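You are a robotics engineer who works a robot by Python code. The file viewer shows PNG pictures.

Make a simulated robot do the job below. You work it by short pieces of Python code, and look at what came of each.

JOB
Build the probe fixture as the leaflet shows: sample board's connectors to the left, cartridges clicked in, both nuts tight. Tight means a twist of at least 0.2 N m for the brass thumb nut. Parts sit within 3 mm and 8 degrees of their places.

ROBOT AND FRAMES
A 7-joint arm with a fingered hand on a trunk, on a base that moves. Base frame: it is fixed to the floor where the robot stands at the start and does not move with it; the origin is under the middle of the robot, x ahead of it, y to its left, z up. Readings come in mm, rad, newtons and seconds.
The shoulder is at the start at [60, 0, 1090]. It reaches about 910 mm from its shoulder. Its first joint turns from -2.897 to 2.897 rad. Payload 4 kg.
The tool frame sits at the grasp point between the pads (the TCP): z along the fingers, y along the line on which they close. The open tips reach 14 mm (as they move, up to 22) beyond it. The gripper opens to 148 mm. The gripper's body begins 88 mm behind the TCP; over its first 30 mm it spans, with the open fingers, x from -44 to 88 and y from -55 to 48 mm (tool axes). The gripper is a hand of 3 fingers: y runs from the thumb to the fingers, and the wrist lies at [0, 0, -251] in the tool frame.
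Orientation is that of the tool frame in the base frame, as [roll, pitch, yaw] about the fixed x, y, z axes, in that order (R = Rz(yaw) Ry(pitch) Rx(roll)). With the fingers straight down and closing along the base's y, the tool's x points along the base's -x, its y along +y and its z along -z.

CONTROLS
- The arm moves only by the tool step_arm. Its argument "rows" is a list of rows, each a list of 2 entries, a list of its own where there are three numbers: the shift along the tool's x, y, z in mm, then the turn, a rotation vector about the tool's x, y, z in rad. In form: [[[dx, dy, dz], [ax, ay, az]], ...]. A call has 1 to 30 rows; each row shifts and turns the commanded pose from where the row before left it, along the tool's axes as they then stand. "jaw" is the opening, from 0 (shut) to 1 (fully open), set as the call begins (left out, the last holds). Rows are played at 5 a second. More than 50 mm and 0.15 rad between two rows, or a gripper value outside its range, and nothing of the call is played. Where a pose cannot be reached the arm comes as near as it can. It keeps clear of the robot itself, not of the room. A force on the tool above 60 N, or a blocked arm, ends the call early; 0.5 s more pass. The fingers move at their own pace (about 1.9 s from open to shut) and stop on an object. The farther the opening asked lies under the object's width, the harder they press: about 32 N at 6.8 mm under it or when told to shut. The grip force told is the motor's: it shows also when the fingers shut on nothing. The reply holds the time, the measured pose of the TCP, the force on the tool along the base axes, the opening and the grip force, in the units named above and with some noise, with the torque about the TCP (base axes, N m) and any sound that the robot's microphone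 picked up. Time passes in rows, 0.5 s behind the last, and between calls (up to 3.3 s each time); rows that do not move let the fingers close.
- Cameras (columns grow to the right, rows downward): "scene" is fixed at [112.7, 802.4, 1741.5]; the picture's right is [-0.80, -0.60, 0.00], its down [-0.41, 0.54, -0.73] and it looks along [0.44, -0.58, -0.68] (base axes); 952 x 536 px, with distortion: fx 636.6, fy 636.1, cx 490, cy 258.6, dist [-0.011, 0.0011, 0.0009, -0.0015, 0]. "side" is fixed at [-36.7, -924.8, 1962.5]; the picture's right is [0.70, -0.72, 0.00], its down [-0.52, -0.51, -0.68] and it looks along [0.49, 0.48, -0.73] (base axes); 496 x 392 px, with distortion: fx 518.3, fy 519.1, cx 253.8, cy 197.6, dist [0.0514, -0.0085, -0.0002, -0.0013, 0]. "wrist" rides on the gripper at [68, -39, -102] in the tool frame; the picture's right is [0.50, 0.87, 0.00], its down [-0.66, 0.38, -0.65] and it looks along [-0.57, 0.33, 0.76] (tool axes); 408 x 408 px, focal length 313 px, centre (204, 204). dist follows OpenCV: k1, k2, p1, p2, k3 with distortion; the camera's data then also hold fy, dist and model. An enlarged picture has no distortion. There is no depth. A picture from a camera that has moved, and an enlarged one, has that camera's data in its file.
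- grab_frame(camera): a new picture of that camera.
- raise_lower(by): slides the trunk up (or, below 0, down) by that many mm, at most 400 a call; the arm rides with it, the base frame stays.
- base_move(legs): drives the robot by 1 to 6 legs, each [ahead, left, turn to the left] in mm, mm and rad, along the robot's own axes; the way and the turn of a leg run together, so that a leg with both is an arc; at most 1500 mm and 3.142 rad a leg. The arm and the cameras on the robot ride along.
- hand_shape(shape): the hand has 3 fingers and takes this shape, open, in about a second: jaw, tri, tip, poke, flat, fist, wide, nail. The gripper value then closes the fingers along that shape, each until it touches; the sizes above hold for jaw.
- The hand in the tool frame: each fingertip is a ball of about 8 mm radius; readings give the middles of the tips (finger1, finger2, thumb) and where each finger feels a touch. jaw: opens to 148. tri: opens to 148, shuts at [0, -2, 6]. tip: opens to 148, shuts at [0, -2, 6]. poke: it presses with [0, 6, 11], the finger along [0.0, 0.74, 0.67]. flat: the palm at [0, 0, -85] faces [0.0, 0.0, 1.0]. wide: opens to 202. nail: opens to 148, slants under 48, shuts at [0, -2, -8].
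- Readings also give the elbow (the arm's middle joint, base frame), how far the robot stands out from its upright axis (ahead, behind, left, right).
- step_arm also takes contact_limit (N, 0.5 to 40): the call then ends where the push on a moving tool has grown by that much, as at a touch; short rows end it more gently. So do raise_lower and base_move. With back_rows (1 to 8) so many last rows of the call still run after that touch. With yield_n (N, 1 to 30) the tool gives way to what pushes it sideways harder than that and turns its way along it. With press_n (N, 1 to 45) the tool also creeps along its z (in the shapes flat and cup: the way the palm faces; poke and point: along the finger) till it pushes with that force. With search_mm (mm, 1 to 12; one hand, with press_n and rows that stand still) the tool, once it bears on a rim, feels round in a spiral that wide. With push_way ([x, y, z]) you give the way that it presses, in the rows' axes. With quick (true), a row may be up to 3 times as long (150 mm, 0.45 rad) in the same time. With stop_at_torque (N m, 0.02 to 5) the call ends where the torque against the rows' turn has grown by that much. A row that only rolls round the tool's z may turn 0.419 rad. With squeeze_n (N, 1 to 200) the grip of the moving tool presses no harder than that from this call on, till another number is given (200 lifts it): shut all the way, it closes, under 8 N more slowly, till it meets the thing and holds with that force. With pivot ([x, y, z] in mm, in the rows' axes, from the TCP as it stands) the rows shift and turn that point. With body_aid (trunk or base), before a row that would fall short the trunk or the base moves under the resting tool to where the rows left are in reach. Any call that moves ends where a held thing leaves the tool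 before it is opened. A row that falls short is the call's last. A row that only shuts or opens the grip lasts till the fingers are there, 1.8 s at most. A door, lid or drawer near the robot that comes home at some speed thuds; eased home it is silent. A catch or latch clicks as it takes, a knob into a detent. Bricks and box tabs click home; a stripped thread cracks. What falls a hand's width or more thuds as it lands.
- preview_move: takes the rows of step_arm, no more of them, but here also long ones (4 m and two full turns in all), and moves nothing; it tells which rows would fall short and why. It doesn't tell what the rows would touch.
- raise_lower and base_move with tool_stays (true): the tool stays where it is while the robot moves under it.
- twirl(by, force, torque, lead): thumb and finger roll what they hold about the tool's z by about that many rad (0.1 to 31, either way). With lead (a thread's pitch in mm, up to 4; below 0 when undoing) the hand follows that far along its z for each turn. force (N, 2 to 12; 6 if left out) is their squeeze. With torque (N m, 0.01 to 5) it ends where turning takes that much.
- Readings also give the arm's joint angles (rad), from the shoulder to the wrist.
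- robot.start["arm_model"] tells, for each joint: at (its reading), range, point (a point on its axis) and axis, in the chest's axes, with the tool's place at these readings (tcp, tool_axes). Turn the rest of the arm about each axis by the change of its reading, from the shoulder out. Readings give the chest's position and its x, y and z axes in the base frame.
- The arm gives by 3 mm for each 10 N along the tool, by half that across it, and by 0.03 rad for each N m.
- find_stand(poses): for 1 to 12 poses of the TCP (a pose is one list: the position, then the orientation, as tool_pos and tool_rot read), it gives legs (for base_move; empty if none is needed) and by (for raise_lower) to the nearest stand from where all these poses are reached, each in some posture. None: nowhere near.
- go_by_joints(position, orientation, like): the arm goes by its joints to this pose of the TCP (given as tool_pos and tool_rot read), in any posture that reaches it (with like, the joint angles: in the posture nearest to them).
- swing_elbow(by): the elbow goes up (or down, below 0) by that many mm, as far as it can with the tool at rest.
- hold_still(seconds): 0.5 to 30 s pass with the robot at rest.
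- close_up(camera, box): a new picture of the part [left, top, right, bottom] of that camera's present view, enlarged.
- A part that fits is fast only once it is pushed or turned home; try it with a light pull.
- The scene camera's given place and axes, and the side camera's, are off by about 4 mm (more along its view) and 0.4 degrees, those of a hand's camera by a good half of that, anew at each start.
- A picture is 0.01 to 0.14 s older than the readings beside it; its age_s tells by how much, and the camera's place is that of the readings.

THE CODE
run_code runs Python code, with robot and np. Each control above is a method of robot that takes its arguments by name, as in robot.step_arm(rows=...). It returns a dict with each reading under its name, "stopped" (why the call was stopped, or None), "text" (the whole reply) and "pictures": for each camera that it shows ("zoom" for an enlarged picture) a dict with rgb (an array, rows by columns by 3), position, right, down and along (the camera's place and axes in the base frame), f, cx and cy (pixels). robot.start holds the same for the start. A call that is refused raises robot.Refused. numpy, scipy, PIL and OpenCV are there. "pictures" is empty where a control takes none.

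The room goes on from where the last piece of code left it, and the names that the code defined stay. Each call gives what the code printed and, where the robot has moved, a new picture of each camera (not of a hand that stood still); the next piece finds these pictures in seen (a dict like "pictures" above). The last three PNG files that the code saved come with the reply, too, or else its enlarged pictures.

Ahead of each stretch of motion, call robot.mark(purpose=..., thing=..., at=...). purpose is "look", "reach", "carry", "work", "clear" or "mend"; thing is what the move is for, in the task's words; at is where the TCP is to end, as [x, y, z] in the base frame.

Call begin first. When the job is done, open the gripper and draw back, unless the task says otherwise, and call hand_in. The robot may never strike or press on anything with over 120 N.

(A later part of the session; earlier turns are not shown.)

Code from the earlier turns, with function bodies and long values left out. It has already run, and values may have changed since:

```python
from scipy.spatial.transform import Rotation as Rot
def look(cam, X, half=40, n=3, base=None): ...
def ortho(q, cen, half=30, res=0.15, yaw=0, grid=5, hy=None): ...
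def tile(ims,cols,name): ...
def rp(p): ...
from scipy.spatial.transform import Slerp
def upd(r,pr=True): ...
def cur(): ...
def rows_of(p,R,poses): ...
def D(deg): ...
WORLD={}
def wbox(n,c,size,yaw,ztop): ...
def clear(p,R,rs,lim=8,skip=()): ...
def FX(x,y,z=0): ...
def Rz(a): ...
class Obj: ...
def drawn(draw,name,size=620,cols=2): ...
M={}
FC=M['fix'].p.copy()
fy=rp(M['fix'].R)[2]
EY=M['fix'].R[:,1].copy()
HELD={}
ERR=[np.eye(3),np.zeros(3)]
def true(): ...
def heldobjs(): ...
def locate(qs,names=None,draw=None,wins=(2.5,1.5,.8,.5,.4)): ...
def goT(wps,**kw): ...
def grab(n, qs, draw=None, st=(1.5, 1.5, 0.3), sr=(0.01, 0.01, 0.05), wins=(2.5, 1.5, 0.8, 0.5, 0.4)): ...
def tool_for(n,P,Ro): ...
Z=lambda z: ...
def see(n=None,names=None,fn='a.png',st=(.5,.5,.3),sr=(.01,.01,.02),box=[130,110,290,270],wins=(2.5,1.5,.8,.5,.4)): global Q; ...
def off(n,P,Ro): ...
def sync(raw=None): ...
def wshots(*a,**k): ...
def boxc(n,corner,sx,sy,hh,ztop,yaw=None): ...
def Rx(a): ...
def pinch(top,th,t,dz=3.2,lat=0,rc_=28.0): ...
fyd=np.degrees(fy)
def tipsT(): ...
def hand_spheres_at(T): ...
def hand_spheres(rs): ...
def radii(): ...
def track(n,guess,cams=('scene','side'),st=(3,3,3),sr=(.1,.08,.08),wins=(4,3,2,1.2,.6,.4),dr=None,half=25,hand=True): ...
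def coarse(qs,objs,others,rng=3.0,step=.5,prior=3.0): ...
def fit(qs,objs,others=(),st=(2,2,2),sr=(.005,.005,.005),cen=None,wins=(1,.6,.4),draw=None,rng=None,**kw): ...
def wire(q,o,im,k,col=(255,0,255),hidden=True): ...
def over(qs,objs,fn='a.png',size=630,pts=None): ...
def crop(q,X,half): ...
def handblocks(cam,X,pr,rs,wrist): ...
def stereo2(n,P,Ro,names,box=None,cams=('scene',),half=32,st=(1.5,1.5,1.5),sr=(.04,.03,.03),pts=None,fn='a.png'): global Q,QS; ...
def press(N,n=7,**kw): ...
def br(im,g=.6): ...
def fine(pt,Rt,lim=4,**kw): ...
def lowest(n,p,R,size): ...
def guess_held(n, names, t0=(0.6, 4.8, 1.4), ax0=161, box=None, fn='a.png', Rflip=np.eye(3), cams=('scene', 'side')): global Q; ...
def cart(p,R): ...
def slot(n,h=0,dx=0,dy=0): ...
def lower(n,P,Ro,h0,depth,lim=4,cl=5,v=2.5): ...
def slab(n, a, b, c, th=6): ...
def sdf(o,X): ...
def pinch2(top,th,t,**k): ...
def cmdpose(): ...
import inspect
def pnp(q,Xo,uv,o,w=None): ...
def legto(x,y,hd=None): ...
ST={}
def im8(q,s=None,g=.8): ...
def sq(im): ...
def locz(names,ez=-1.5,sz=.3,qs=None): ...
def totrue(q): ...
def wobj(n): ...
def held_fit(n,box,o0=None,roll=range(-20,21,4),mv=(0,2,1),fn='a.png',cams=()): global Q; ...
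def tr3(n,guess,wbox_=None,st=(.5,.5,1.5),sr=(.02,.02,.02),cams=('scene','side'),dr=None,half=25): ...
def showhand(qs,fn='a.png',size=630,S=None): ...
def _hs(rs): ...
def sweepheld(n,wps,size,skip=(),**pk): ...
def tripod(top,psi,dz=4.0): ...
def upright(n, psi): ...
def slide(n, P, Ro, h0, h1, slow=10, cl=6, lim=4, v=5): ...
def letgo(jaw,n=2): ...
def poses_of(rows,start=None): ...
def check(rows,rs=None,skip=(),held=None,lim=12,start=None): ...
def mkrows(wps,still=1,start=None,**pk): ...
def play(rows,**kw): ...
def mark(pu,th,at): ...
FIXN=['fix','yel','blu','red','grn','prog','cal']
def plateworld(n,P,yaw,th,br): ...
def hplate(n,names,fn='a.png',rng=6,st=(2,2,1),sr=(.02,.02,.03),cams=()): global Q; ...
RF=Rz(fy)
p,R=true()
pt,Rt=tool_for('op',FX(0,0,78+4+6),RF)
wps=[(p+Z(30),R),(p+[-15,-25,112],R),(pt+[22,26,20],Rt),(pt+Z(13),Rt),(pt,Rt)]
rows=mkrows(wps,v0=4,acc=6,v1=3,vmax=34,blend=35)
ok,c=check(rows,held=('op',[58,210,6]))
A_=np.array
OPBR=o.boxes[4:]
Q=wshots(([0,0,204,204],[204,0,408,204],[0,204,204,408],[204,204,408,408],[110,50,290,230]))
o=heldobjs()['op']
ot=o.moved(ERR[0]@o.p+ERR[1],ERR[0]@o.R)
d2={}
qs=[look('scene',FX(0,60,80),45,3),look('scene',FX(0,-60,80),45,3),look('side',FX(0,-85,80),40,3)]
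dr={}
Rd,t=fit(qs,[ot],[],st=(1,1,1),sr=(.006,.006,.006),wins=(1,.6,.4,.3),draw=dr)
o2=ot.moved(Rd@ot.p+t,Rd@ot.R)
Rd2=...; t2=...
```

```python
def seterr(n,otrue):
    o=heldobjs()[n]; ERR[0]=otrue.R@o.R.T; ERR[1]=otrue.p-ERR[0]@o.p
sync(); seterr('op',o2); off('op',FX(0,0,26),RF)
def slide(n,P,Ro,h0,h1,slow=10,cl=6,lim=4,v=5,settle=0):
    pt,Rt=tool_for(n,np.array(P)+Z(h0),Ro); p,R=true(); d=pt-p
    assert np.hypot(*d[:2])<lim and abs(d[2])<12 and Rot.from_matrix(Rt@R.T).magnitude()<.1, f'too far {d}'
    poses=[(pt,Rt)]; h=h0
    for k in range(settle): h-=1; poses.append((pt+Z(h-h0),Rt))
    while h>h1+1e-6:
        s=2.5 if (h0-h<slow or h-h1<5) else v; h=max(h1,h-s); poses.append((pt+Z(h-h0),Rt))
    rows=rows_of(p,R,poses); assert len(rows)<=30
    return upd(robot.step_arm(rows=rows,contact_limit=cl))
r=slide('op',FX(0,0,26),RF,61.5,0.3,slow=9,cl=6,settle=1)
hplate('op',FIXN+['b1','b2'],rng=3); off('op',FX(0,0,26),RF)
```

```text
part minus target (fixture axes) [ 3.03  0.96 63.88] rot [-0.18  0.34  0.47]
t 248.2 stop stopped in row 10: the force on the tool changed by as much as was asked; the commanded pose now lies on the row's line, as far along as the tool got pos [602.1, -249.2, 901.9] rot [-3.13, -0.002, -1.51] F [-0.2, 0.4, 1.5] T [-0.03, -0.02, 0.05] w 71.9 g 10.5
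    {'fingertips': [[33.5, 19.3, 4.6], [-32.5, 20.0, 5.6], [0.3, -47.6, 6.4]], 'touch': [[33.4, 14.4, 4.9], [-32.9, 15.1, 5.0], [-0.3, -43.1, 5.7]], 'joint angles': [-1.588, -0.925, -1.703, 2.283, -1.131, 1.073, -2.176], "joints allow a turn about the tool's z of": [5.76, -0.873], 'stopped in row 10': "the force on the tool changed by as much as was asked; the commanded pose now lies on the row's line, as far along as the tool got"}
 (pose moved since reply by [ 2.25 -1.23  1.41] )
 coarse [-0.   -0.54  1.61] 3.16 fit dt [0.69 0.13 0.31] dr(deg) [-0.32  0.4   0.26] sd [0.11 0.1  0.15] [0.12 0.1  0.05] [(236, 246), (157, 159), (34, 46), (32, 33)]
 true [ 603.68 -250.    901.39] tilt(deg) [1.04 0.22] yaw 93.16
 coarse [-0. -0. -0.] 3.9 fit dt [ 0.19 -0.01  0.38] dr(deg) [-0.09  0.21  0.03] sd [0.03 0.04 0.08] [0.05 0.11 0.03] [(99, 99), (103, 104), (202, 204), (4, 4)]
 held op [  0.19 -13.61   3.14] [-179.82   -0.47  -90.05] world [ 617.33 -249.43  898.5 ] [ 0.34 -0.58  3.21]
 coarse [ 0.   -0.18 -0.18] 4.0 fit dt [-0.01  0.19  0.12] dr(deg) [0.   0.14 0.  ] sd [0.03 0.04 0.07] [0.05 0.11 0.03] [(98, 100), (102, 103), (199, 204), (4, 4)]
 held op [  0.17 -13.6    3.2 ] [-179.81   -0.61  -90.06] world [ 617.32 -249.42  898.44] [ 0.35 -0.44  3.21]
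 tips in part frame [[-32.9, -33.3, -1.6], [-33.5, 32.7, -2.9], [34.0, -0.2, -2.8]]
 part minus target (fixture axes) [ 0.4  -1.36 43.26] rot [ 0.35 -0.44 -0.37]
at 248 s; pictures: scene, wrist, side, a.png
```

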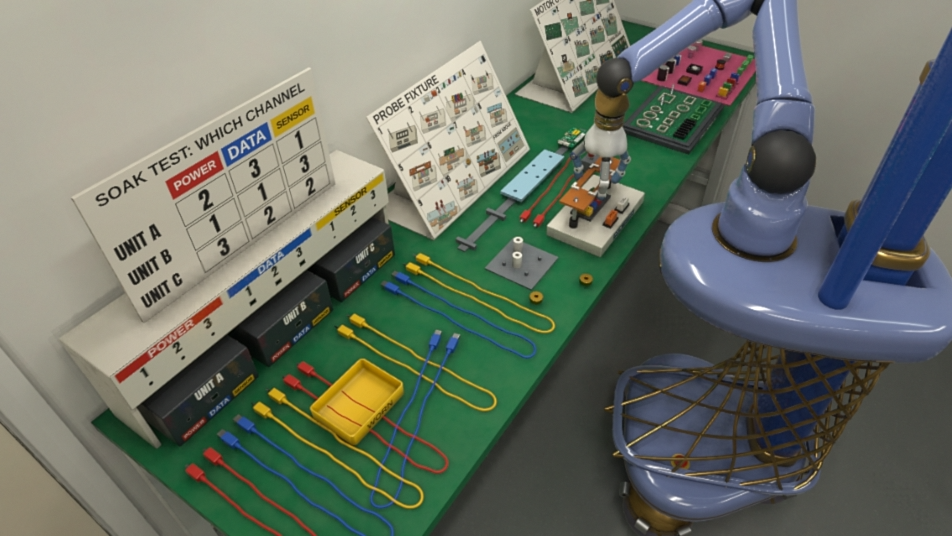

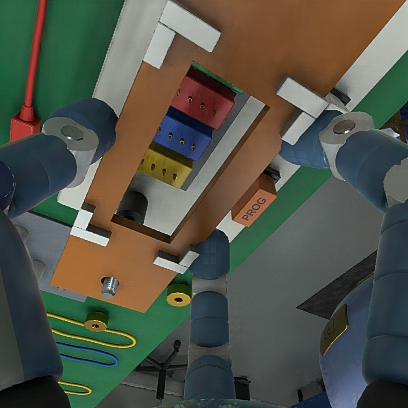

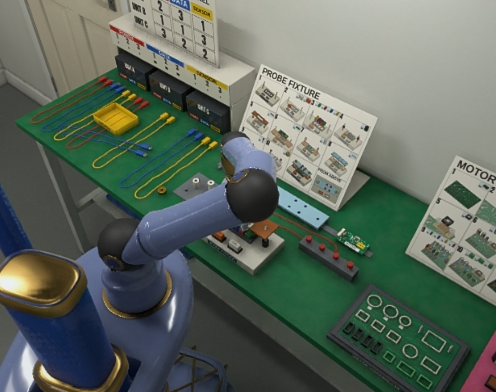

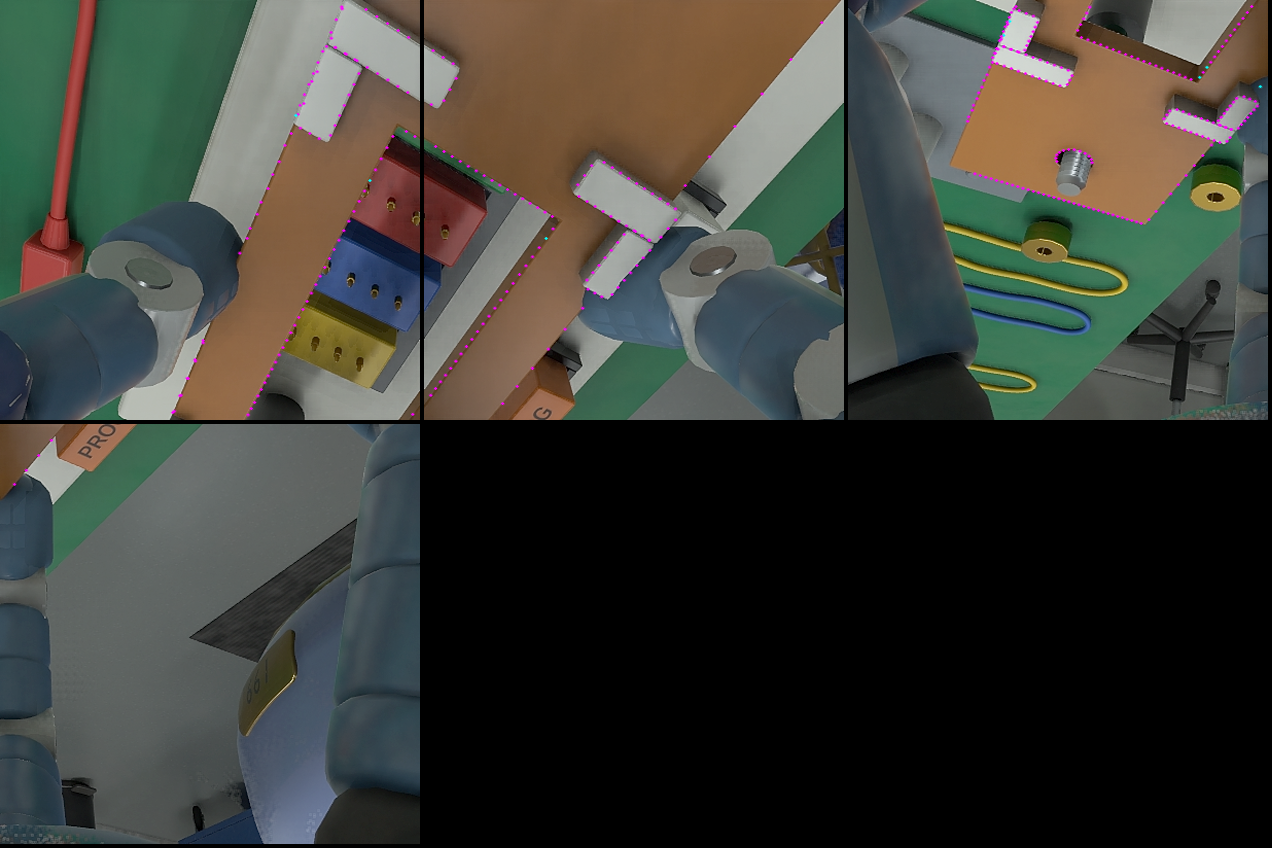

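```python
def fixplate(n,z,fn='a.png',views=None):
    o=heldobjs()[n]; ot=o.moved(ERR[0]@o.p+ERR[1],ERR[0]@o.R)
    qs=[look(c,X,h,3) for c,X,h in (views or [('scene',FX(0,60,z),45),('side',FX(0,-85,z),40)])]
    for q in qs: q['pr']=true(); q['rs']=radii()
    dr={}; Rd,t=fit(qs,[ot],[M[k] for k in M if k!=n],st=(1,1,1),sr=(.006,.006,.006),wins=(1,.6,.4,.3),draw=dr); o2=ot.moved(Rd@ot.p+t,Rd@ot.R); drawn(dr,fn,500,2); return o2
o2=fixplate('op',68); seterr('op',o2); off('op',FX(0,0,26),RF)
d=(o2.p-FX(0,0,26))@RF
if np.hypot(*d[:2])<2:
    r=slide('op',FX(d[0]*.3,d[1]*.3,26),RF,d[2]-2,0.3,slow=3,cl=8)
    hplate('op',FIXN+['b1','b2'],rng=3,fn='b.png'); o2=fixplate('op',26); seterr('op',o2); off('op',FX(0,0,26),RF)
```

```text
coarse [0.36 0.71 0.36] 2.49 fit dt [ 0.16 -0.1   0.08] dr(deg) [-0.38  0.52  0.37] sd [0.05 0.06 0.05] [0.04 0.11 0.04] [(379, 382), (164, 309)]
 part minus target (fixture axes) [ 0.95 -0.78 43.7 ] rot [0.01 0.1  0.01]
t 249.3 stop stopped in row 3: the force on the tool changed by as much as was asked; the commanded pose now lies on the row's line, as far along as the tool got pos [603.6, -249.3, 900.7] rot [-3.127, -0.003, -1.511] F [-1.1, 0.1, -0.8] T [-0.03, 0.0, 0.0] w 71.8 g 9.4
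    {'fingertips': [[33.5, 19.3, 4.6], [-32.5, 20.0, 5.6], [0.3, -47.6, 6.4]], 'touch': [[33.2, 15.4, 5.1], [-32.6, 14.9, 5.4], [-0.9, -43.1, 6.0]], 'joint angles': [-1.593, -0.925, -1.707, 2.285, -1.134, 1.068, -2.168], "joints allow a turn about the tool's z of": [5.76, -0.873], 'stopped in row 3': "the force on the tool changed by as much as was asked; the commanded pose now lies on the row's line, as far along as the tool got"}
 (pose moved since reply by [-0.25  0.66 -0.71] )
 coarse [-0.54 -0.54 -0.  ] 3.17 fit dt [ 0.45  0.66 -0.23] dr(deg) [-0.36  0.34  0.42] sd [0.1  0.09 0.14] [0.11 0.1  0.05] [(226, 234), (173, 179), (32, 41), (32, 33)]
 true [ 603.43 -248.77  900.22] tilt(deg) [1.11 0.31] yaw 93.03
 coarse [-0. -0. -0.] 3.95 fit dt [ 0.11 -0.04 -0.06] dr(deg) [ 0.07 -0.06  0.08] sd [0.03 0.04 0.07] [0.05 0.11 0.03] [(97, 98), (103, 103), (196, 199), (4, 4)]
 held op [  0.22 -13.71   3.26] [-179.74   -0.54  -90.14] world [ 617.19 -248.25  897.23] [ 0.51 -0.58  3.17]
 coarse [ 0.   -0.18  0.  ] 4.05 fit dt [ 0.    0.19 -0.04] dr(deg) [-0.    0.13  0.01] sd [0.03 0.04 0.07] [0.05 0.11 0.03] [(94, 98), (102, 103), (195, 200), (4, 4)]
 held op [  0.22 -13.71   3.3 ] [-179.74   -0.66  -90.14] world [ 617.19 -248.24  897.19] [ 0.52 -0.46  3.17]
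 tips in part frame [[-33.1, -33.2, -1.5], [-33.6, 32.8, -2.8], [33.9, -0.2, -2.7]]
 coarse [0.   1.07 0.36] 2.48 fit dt [ 0.46 -0.4   0.16] dr(deg) [-0.42  0.5   0.49] sd [0.05 0.07 0.05] [0.06 0.11 0.05] [(339, 343), (154, 284)]
 part minus target (fixture axes) [ 0.84  0.47 42.53] rot [0.13 0.07 0.08]
at 249 s; pictures: scene, wrist, side, b.png, a.png
```

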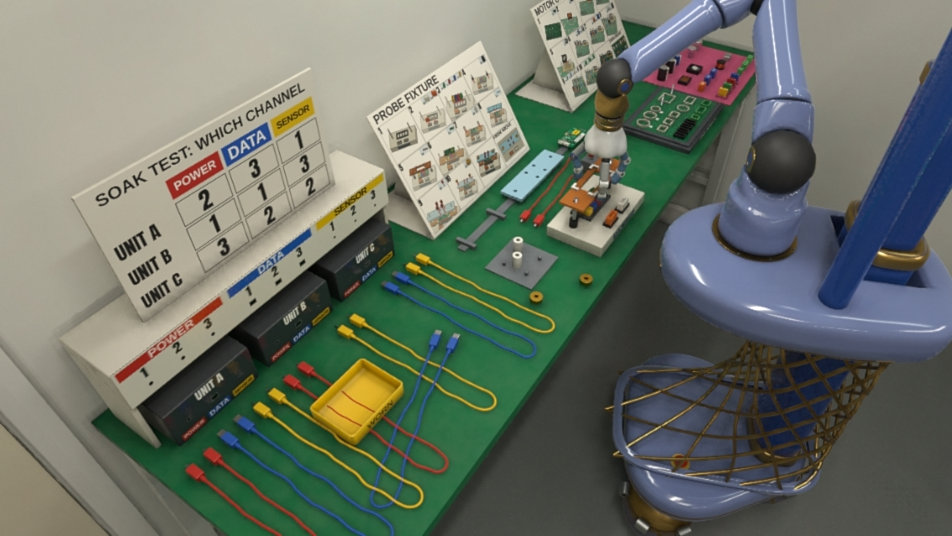

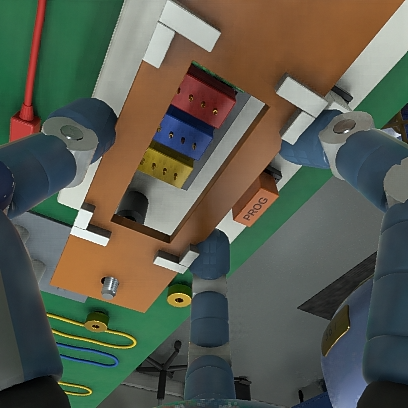

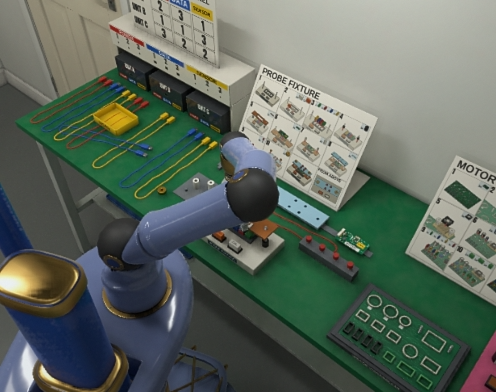

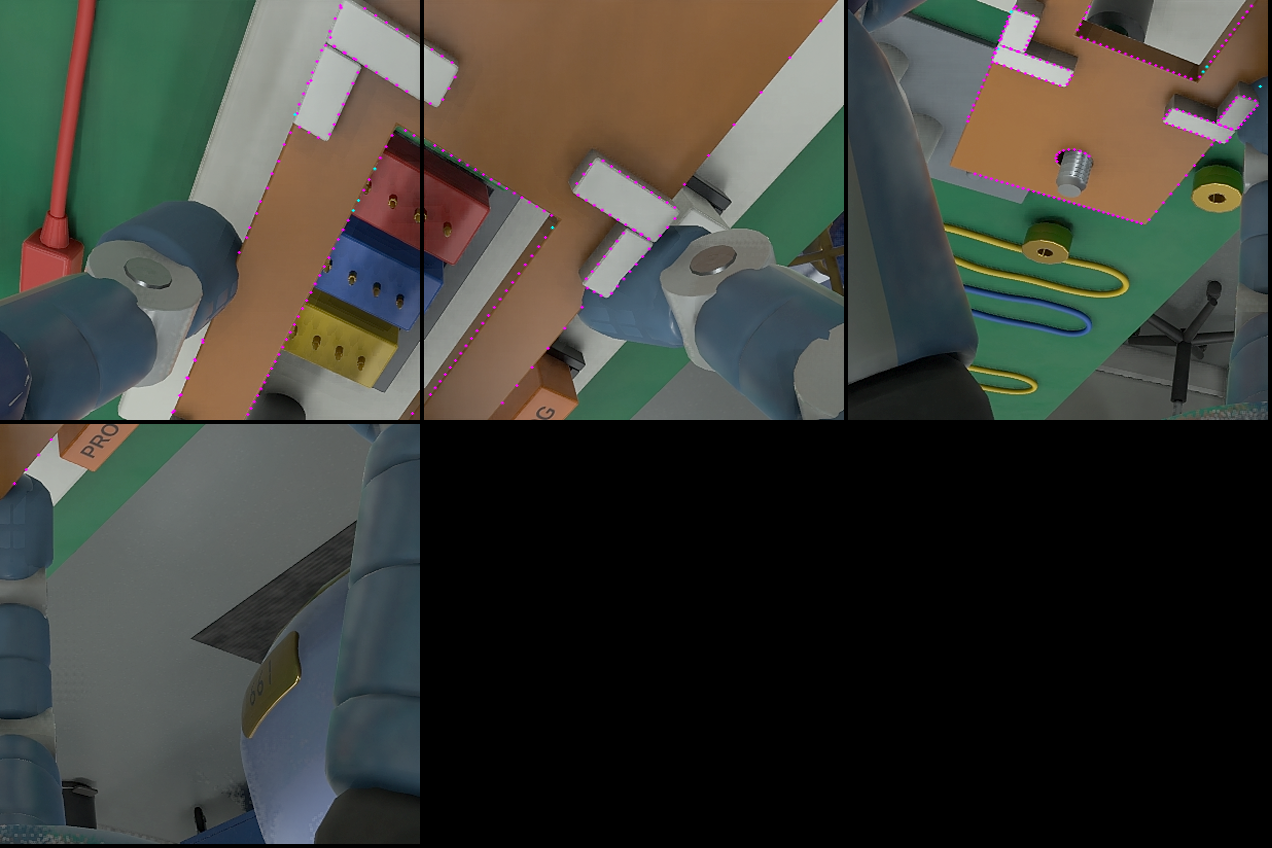

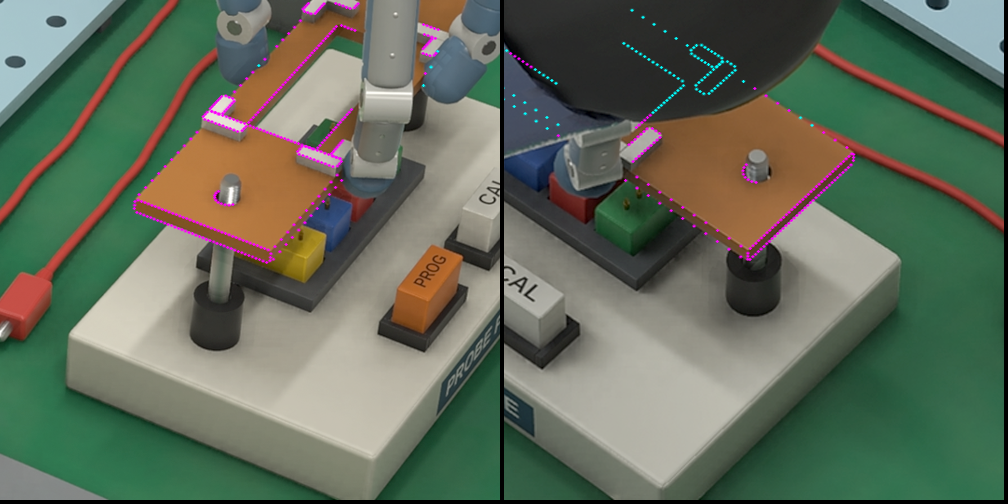

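```python
d=(o2.p-FX(0,0,26))@RF
r=slide('op',FX(-.2,0,26),RF,d[2],0.3,slow=6,cl=9,settle=1)
hplate('op',FIXN+['b1','b2'],rng=3,fn='b.png'); z_=(ERR[0]@heldobjs()['op'].p+ERR[1])[2]-FC[2]; o2=fixplate('op',z_); seterr('op',o2); off('op',FX(0,0,26),RF)
```

```text
t 252.0 stop None pos [602.4, -249.4, 857.9] rot [-3.129, -0.002, -1.512] F [0.0, -0.1, -0.4] T [-0.04, 0.01, -0.01] w 71.8 g 9.8
    {'fingertips': [[33.5, 19.3, 4.6], [-32.5, 20.0, 5.6], [0.3, -47.6, 6.4]], 'touch': [[33.2, 14.6, 5.2], [-33.1, 15.2, 5.3], [0.4, -42.9, 5.9]], 'joint angles': [-1.658, -0.976, -1.838, 2.306, -1.262, 0.998, -2.096], "joints allow a turn about the tool's z of": [5.585, -0.873]}
 (pose moved since reply by [ 0.56 -0.71  0.62] )
 coarse [-0.   -0.54 -0.54] 3.09 fit dt [0.08 0.04 0.65] dr(deg) [-0.41 -0.14  0.01] sd [0.04 0.05 0.11] [0.09 0.07 0.03] [(201, 206), (116, 120), (132, 133), (114, 144)]
 true [ 602.88 -249.61  858.42] tilt(deg) [0.61 0.39] yaw 93.31
 coarse [-0. -0. -0.] 3.96 fit dt [ 0.18 -0.01  0.03] dr(deg) [-0.06 -0.03 -0.  ] sd [0.02 0.03 0.07] [0.05 0.11 0.03] [(98, 98), (103, 103), (191, 193), (4, 4)]
 held op [  0.24 -13.9    3.27] [-179.8    -0.64  -90.14] world [ 616.8  -249.03  855.3 ] [0.55 0.   3.46]
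 coarse [ 0.   -0.18  0.18] 4.08 fit dt [-0.    0.19 -0.22] dr(deg) [ 0.02  0.01 -0.01] sd [0.03 0.04 0.07] [0.05 0.11 0.03] [(95, 96), (90, 103), (185, 193), (4, 4)]
 held op [  0.22 -13.89   3.31] [-179.78   -0.64  -90.13] world [ 616.8  -249.01  855.26] [0.57 0.01 3.45]
 tips in part frame [[-33.3, -33.2, -1.5], [-33.8, 32.8, -2.8], [33.7, -0.2, -2.7]]
 coarse [0.   0.36 0.71] 3.16 fit dt [ 0.11 -0.17 -0.11] dr(deg) [-0.5   0.33  0.08] sd [0.05 0.05 0.05] [0.05 0.11 0.04] [(349, 353), (236, 310)]
 part minus target (fixture axes) [ 0.02 -0.74  0.68] rot [ 0.09  0.37 -0.05]
at 252 s; pictures: scene, wrist, side, b.png, a.png
```

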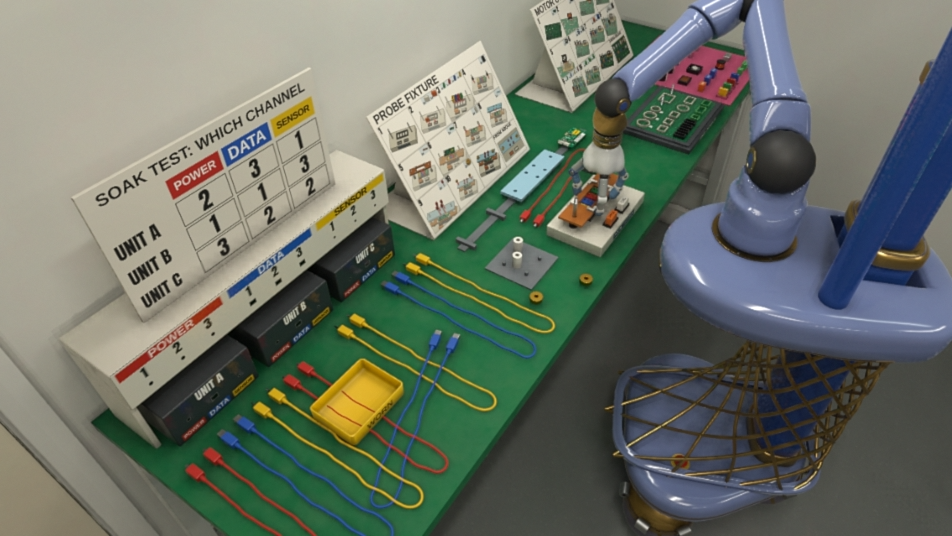

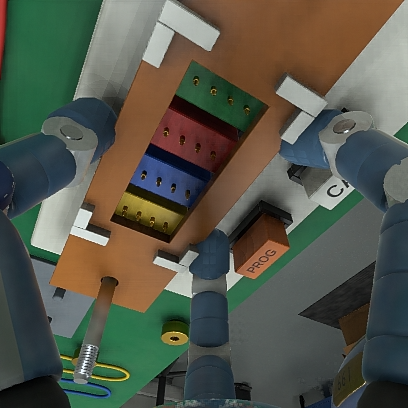

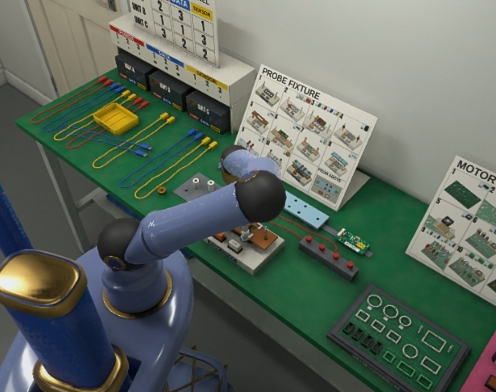

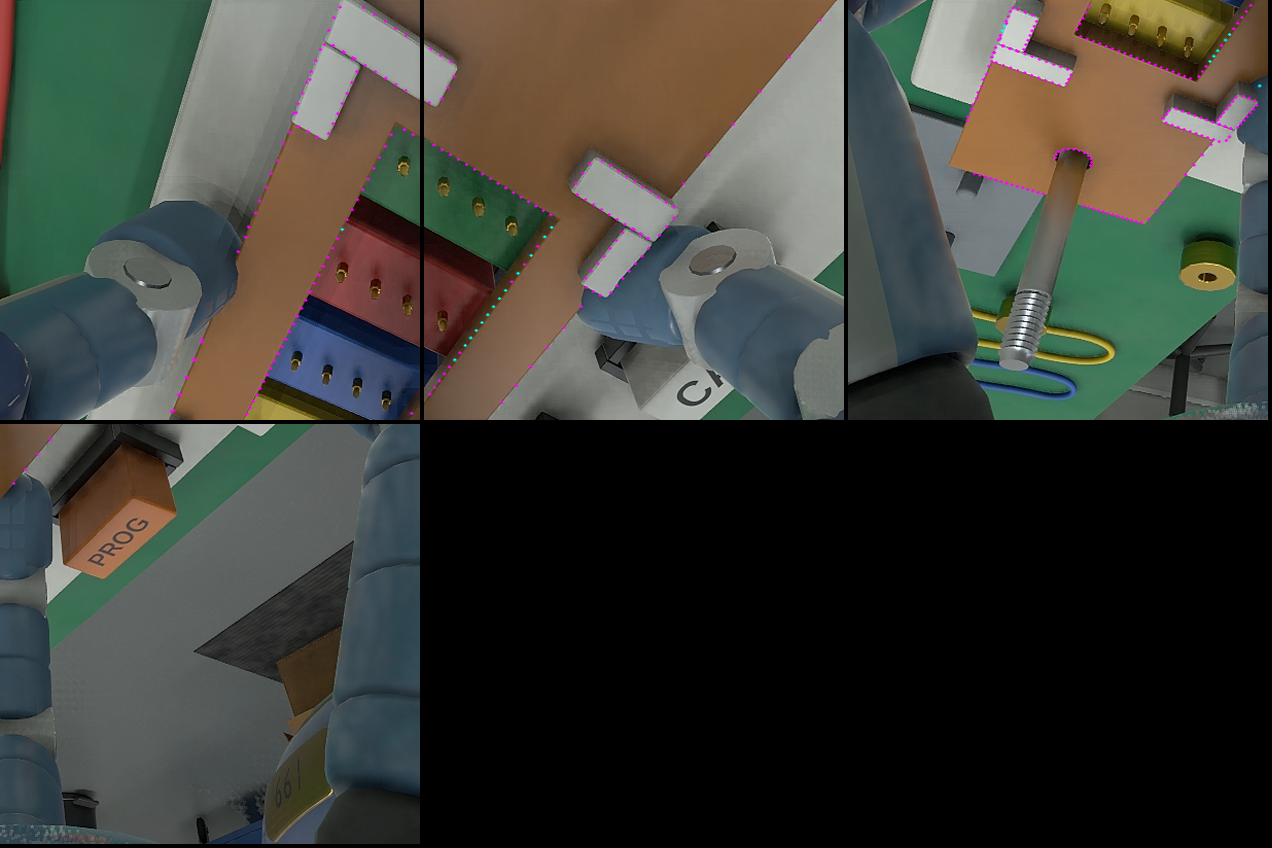

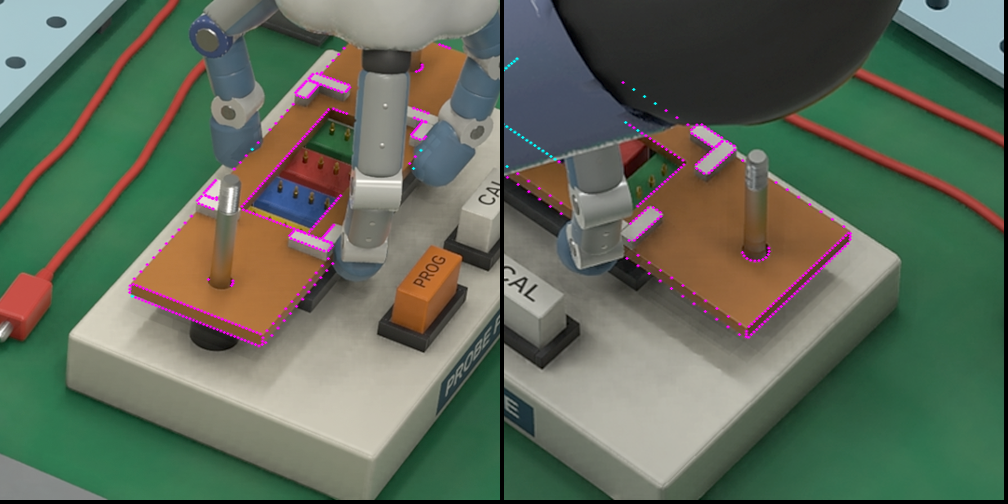

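```python
p,R=true(); print(clear(p,R,[53]*3,12)); mark('clear','orange nest plate',p+Z(80))
r=letgo(0.61,2)
HELD.pop('op'); M['op']=M['op'].moved(FX(0,-.5,26),RF)
wbox('op',M['op'].p,[58,210,6],fy,M['op'].p[2])
Q=wshots(([0,0,204,204],[204,0,408,204],[0,204,204,408])); locate(Q,FIXN+['op'],wins=(1,.6,.4))
qs=[look('scene',FX(0,60,26),45,3),look('side',FX(0,-85,26),40,3)]
for q in qs: q['pr']=true(); q['rs']=radii()
Rd,t=fit(qs,[M['op']],[M[k] for k in M if k!='op'],st=(1,1,1),sr=(.006,.006,.006),wins=(1,.6,.4,.3)); o=M['op'].moved(Rd@M['op'].p+t,Rd@M['op'].R); print((o.p-FX(0,0,26))@RF,np.degrees(Rot.from_matrix(RF.T@o.R).as_rotvec()))
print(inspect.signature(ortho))
ims=[ortho(q,[812.5,-490.5,812.4],32,.1,fy,10,hy=56) if False else ortho(q,np.array([812.5,-490.5,812.4]),half=32,res=.1,yaw=fy,grid=10,hy=56) for q in ST['board']]
tile([(255*(np.clip(i,0,255)/255.)**.75).astype('uint8') for i in ims],1,'a.png')
```

```text
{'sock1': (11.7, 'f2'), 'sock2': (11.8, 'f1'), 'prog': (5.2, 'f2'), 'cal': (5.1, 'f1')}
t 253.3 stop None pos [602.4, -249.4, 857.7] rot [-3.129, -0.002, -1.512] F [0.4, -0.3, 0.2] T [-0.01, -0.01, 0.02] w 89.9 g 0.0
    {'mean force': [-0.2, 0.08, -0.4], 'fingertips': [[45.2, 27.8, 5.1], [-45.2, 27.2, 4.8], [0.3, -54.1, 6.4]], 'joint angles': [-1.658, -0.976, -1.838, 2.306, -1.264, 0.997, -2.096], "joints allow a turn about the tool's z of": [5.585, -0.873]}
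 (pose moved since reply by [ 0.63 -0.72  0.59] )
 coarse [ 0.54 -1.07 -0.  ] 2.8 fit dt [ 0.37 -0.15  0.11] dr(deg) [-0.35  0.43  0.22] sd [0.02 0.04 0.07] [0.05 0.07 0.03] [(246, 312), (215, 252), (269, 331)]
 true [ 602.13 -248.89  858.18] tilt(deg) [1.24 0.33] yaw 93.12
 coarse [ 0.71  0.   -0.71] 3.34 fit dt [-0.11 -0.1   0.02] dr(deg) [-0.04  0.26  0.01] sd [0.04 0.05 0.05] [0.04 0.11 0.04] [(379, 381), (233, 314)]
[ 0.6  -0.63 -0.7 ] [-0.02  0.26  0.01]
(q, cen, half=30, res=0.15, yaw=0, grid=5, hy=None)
at 253 s; pictures: scene, wrist, side, a.png
```

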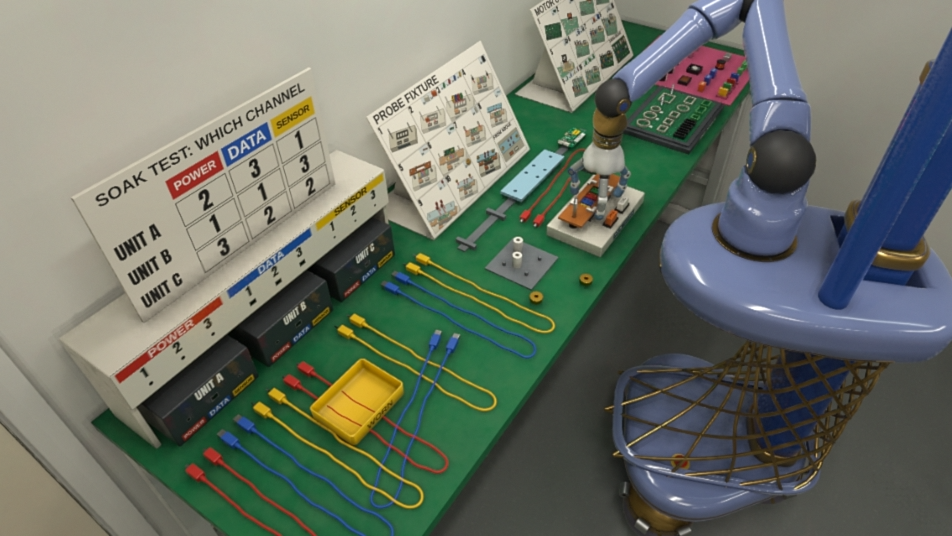

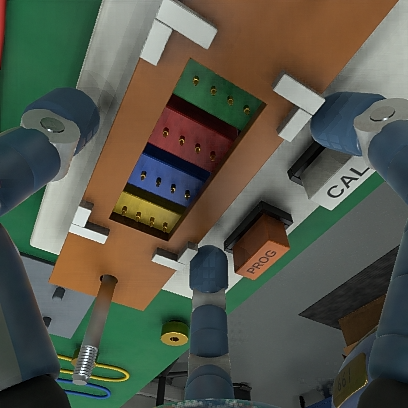

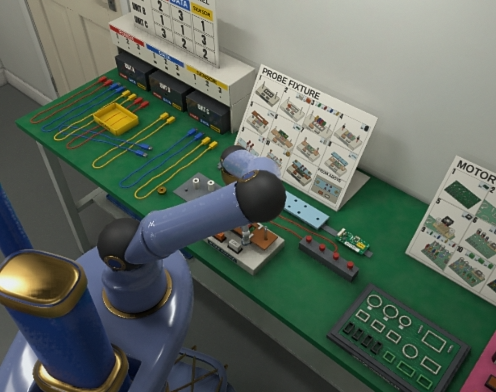

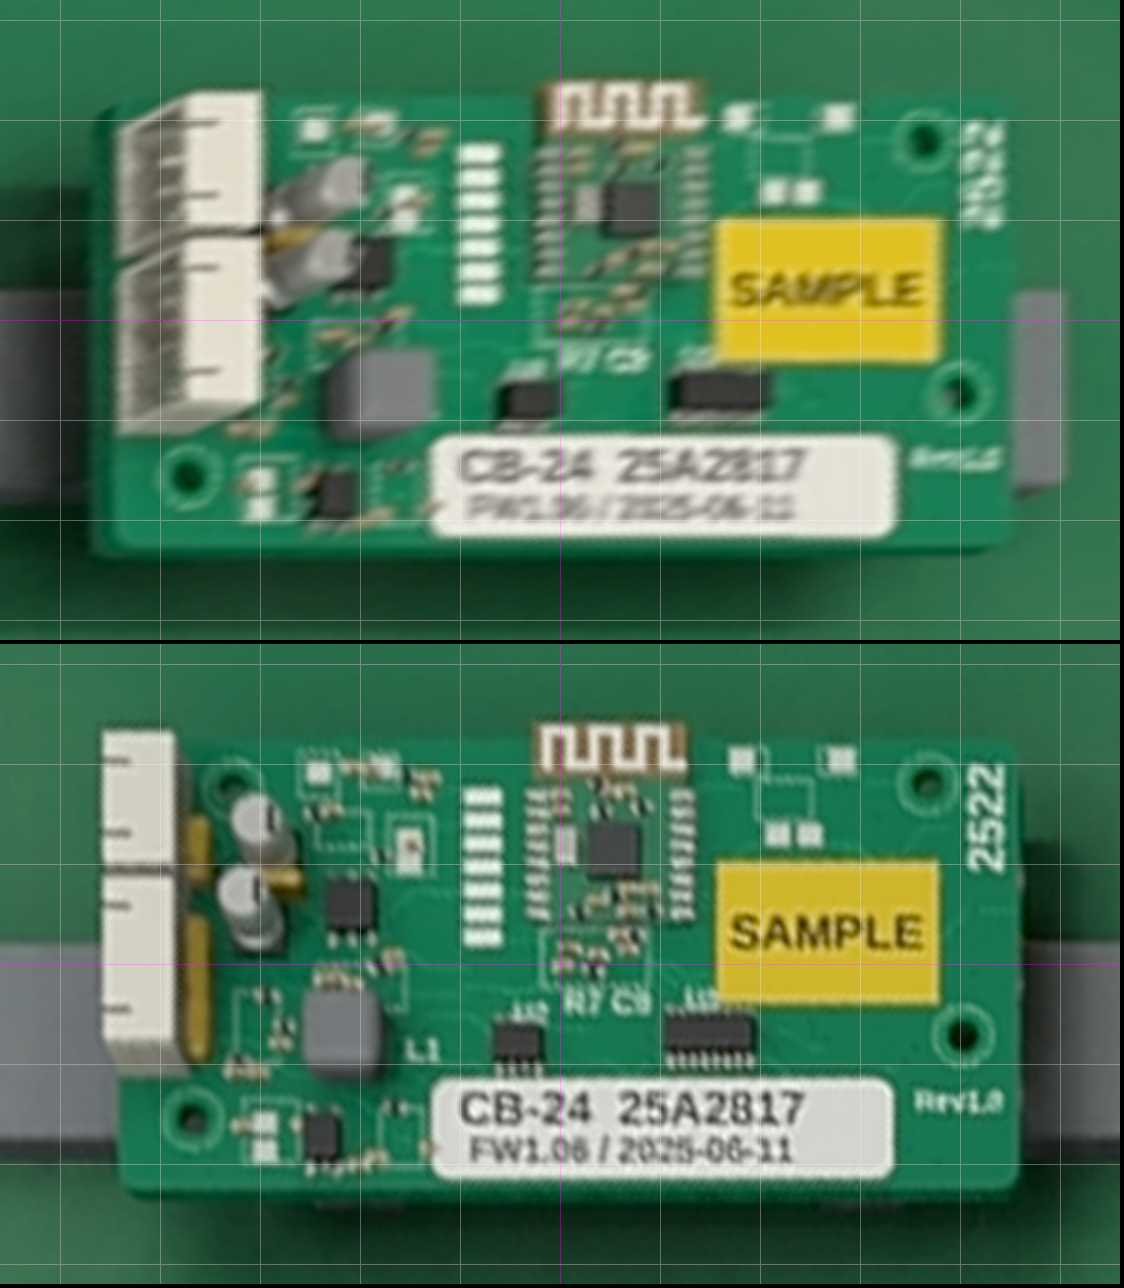

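```python
M['op']=M['op'].moved(o.p,Rz(rp(o.R)[2]))
def mkboard():
    b=Obj([812.54,-491.1,812.25],RF); b.box([0,0,-.8],[45,90,1.6],False)
    for s in(-1,1):
        for z in(0,-1.6):
            b.segs.append((A_([s*22.5,-42,z]),A_([s*22.5,42 if s<0 else -14,z]))); b.segs.append((A_([-19.5,s*45,z]),A_([19.5 if s<0 else -13,s*45,z])))
    b.segs.append((A_([22.5,5,0.]),A_([22.5,36,0.])))
    b.rect([3.2,-26.2,.1],14.3,22.5)
    b.segs+=[(A_([-11.45,-31,.1]),A_([-11.45,12,.1])),(A_([-21.5,-31,.1]),A_([-21.5,12,.1])),(A_([-20,-32.8,.1]),A_([-13,-32.8,.1])),(A_([-20,13.5,.1]),A_([-13,13.5,.1]))]
    for c in[(-15.5,37.5),(18,-36.1),(-7.2,-39.5)]: b.hole([c[0],c[1],0],1.55)
    b.box([4.15,41.35,2.5],[30.9,7.3,5],which='top')
    return b
b=mkboard(); dr={}; Rd,t=fit(ST['board'],[b],[],st=(1,1,.5),sr=(.004,.004,.01),wins=(1,.6,.4,.3),draw=dr); b=b.moved(Rd@b.p+t,Rd@b.R); print(b.p,np.degrees(rp(b.R)))
M['board']=b.moved(b.p,Rz(rp(b.R)[2])); over([crop(q,b.p,58) for q in ST['board']],[M['board']],'a.png')
wbox('board',b.p,[45,90,1.6],fy,b.p[2]); wbox('strip',b.p+Z(0)+200*EY,[20,560,3],fy,802.4)
for s in(-1,1): wbox(f'supb{s}',b.p+s*25*EY,[45,10,11],fy,810.6)
def nestworld():
    o=M['op']; wbox('op',o.p,[58,210,6],fy,o.p[2])
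    for i,(c,hs) in enumerate(OPBR): wbox(f'op_{i}',o.p+o.R@c,2*hs,fy,o.p[2]+5)
nestworld()
G,GR=M['board'].p-17.2*EY+Z(1.5+5.9),D(fyd)
print('pick',clear(G,GR,[38.5]*3,12)); print('     ',clear(G,GR,[34.5]*3,12))
HELD['board']=(GR.T@(M['board'].p-G),GR.T@M['board'].R)
def nestpose(th,dy=0.4,h=0.0,dx=0):
    o=M['op']; Ro=o.R@Rx(-np.radians(th)); low=o.p+o.R@[dx,45+dy,h]
    return low-Ro@[0,45,-1.6],Ro
for th in(8,10,12,14):
    pt,Rt=tool_for('board',*nestpose(th)); print(th,(pt-FC)@RF,clear(pt,Rt,[33]*3,12),clear(pt,Rt,[39]*3,12))
HELD.pop('board')
```

```text
coarse [0. 0. 0.] 4.05 fit dt [-0.01 -0.19 -0.07] dr(deg) [0.   0.02 0.01] sd [0.06 0.05 0.06] [0.08 0.14 0.09] [(299, 354), (328, 376)]
[ 812.53 -491.29  812.18] [0.   0.02 3.59]
pick {'table': (3.5, 'f1'), 'board': (3.4, 'th'), 'strip': (2.1, 'th'), 'supb1': (11.3, 'f2')}
      {'table': (3.3, 'f1'), 'board': (-0.5, 'th'), 'strip': (2.0, 'th'), 'supb1': (11.0, 'f2')}
8 [  0.6  -15.58  42.87] {'postR': (7.8, 'th'), 'blu': (9.9, 'f1'), 'red': (10.2, 'f1'), 'op': (-1.0, 'f1'), 'op_1': (7.3, 'th'), 'op_5': (7.3, 'th')} {'postR': (5.8, 'th'), 'op': (1.5, 'f2'), 'op_1': (8.8, 'th'), 'op_5': (8.8, 'th')}
10 [  0.6  -14.93  44.97] {'postR': (11.0, 'th'), 'blu': (11.0, 'f1'), 'red': (11.5, 'f1'), 'op': (0.5, 'f1'), 'op_1': (9.8, 'th'), 'op_5': (9.8, 'th')} {'postR': (8.6, 'th'), 'op': (2.6, 'f1'), 'op_1': (11.4, 'th'), 'op_5': (11.4, 'th')}
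12 [  0.6  -14.2   47.04] {'op': (2.0, 'f1')} {'postR': (11.3, 'th'), 'op': (3.7, 'f1')}
14 [  0.6  -13.41  49.08] {'op': (3.4, 'f1')} {'op': (4.9, 'f1')}
at 253 s; pictures: a.png
```

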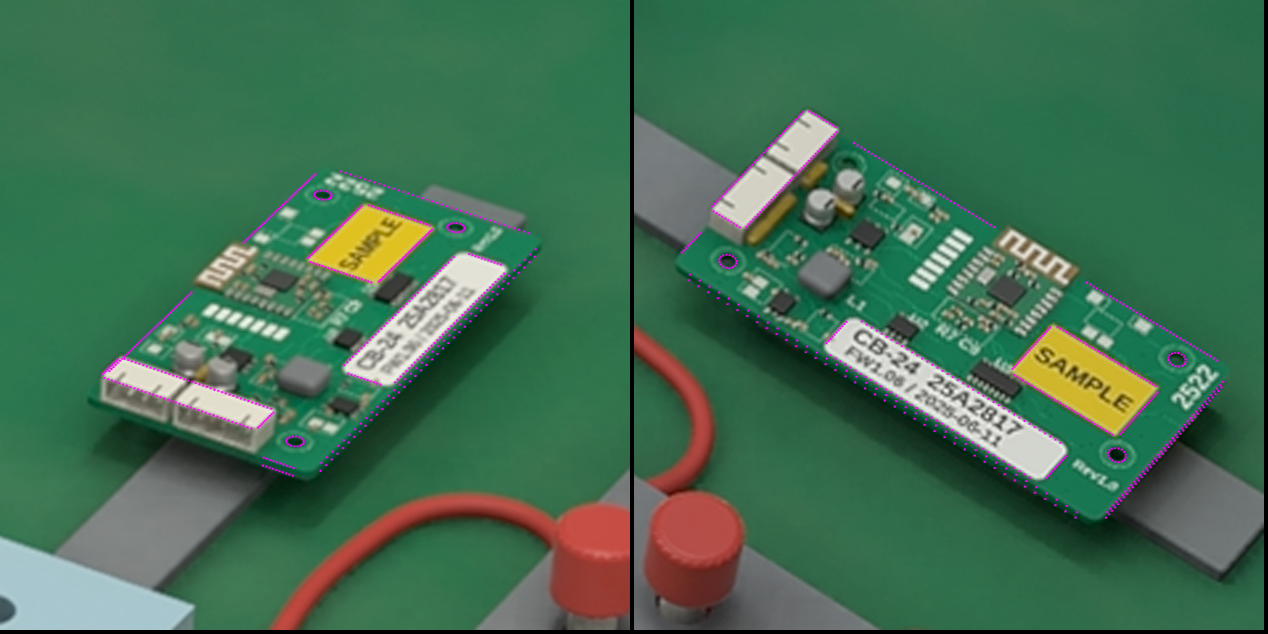

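```python
G,GR=M['board'].p-17.0*EY+Z(1.3+5.9),D(fyd)
p,R=true(); Rm=Slerp([0,1],Rot.from_matrix([R,GR]))
wps=[(p+Z(82),R),(G+[-18,22,115],GR),(G+Z(55),GR),(G+Z(24),GR)]
rows=mkrows(wps,v0=6,acc=10,v1=4,blend=25); ok,c=check(rows); assert ok and c>2
mark('reach','sample board',G); r=play(rows)
see(None,['board','bp'],box=[110,60,310,260],wins=(1.5,1,.6,.4)); p,R=true(); print(G-p,p-cur()[0]); print((p+tipsT()@R.T-M['board'].p)@M['board'].R)
qs=[look(c,FX(0,y,26),48,3) for c in('scene','side') for y in(-45,45)]
for q in qs: q['pr']=true(); q['rs']=radii()
dr={}; Rd,t=fit(qs,[M['op']],[M[k] for k in M if k!='op'],st=(1,1,1),sr=(.006,.006,.006),wins=(1,.6,.4,.3),draw=dr); o=M['op'].moved(Rd@M['op'].p+t,Rd@M['op'].R); print((o.p-FX(0,0,26))@RF,np.degrees(Rot.from_matrix(RF.T@o.R).as_rotvec())); drawn(dr,'b.png',500,2)
```

```text
22 rows; hand {'prog': (5.8, 'f2'), 'cal': (4.2, 'f1'), 'op': (3.3, 'th'), 'op_0': (5.9, 'f1'), 'op_1': (5.9, 'f1'), 'op_2': (4.8, 'f2'), 'op_3': (4.5, 'f2')} held {} 
t 257.9 stop None pos [813.0, -507.3, 842.8] rot [-3.131, -0.009, -3.072] F [0.4, 0.4, 0.7] T [0.01, -0.01, 0.02] w 89.9 g 0.0
    {'fingertips': [[45.2, 26.1, 5.4], [-45.2, 27.2, 4.8], [0.7, -52.7, 6.0]], 'joint angles': [-1.838, -1.264, -2.15, 1.065, -1.007, 1.264, -1.611], "joints allow a turn about the tool's z of": [4.712, -1.396]}
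 (pose moved since reply by [ 1.67 -0.3   0.07] )
 coarse [-0.   -0.   -1.07] 3.9 fit dt [ 0.01 -0.04  0.36] dr(deg) [-0.03  0.09 -0.03] sd [0.06 0.04 0.12] [0.07 0.12 0.04] [(140, 148), (174, 175), (72, 72), (321, 329)]
 true [ 814.66 -507.56  843.58] tilt(deg) [-0.22 -0.61] yaw 4.02
[ -1.07  -0.7  -24.21] [-0.01  0.04  0.71]
[[-44.31   9.33  25.94]
 [ 46.09  11.12  26.12]
 [  0.78 -69.13  25.96]]
 coarse [0. 0. 0.] 2.51 fit dt [ 0.02  0.08 -0.1 ] dr(deg) [-0.05  0.27 -0.  ] sd [0.03 0.04 0.04] [0.02 0.07 0.03] [(515, 515), (510, 515), (149, 519), (99, 476)]
[ 0.62 -0.55 -0.79] [-0.04  0.28  0.01]
at 258 s; pictures: scene, wrist, side, a.png, b.png
```

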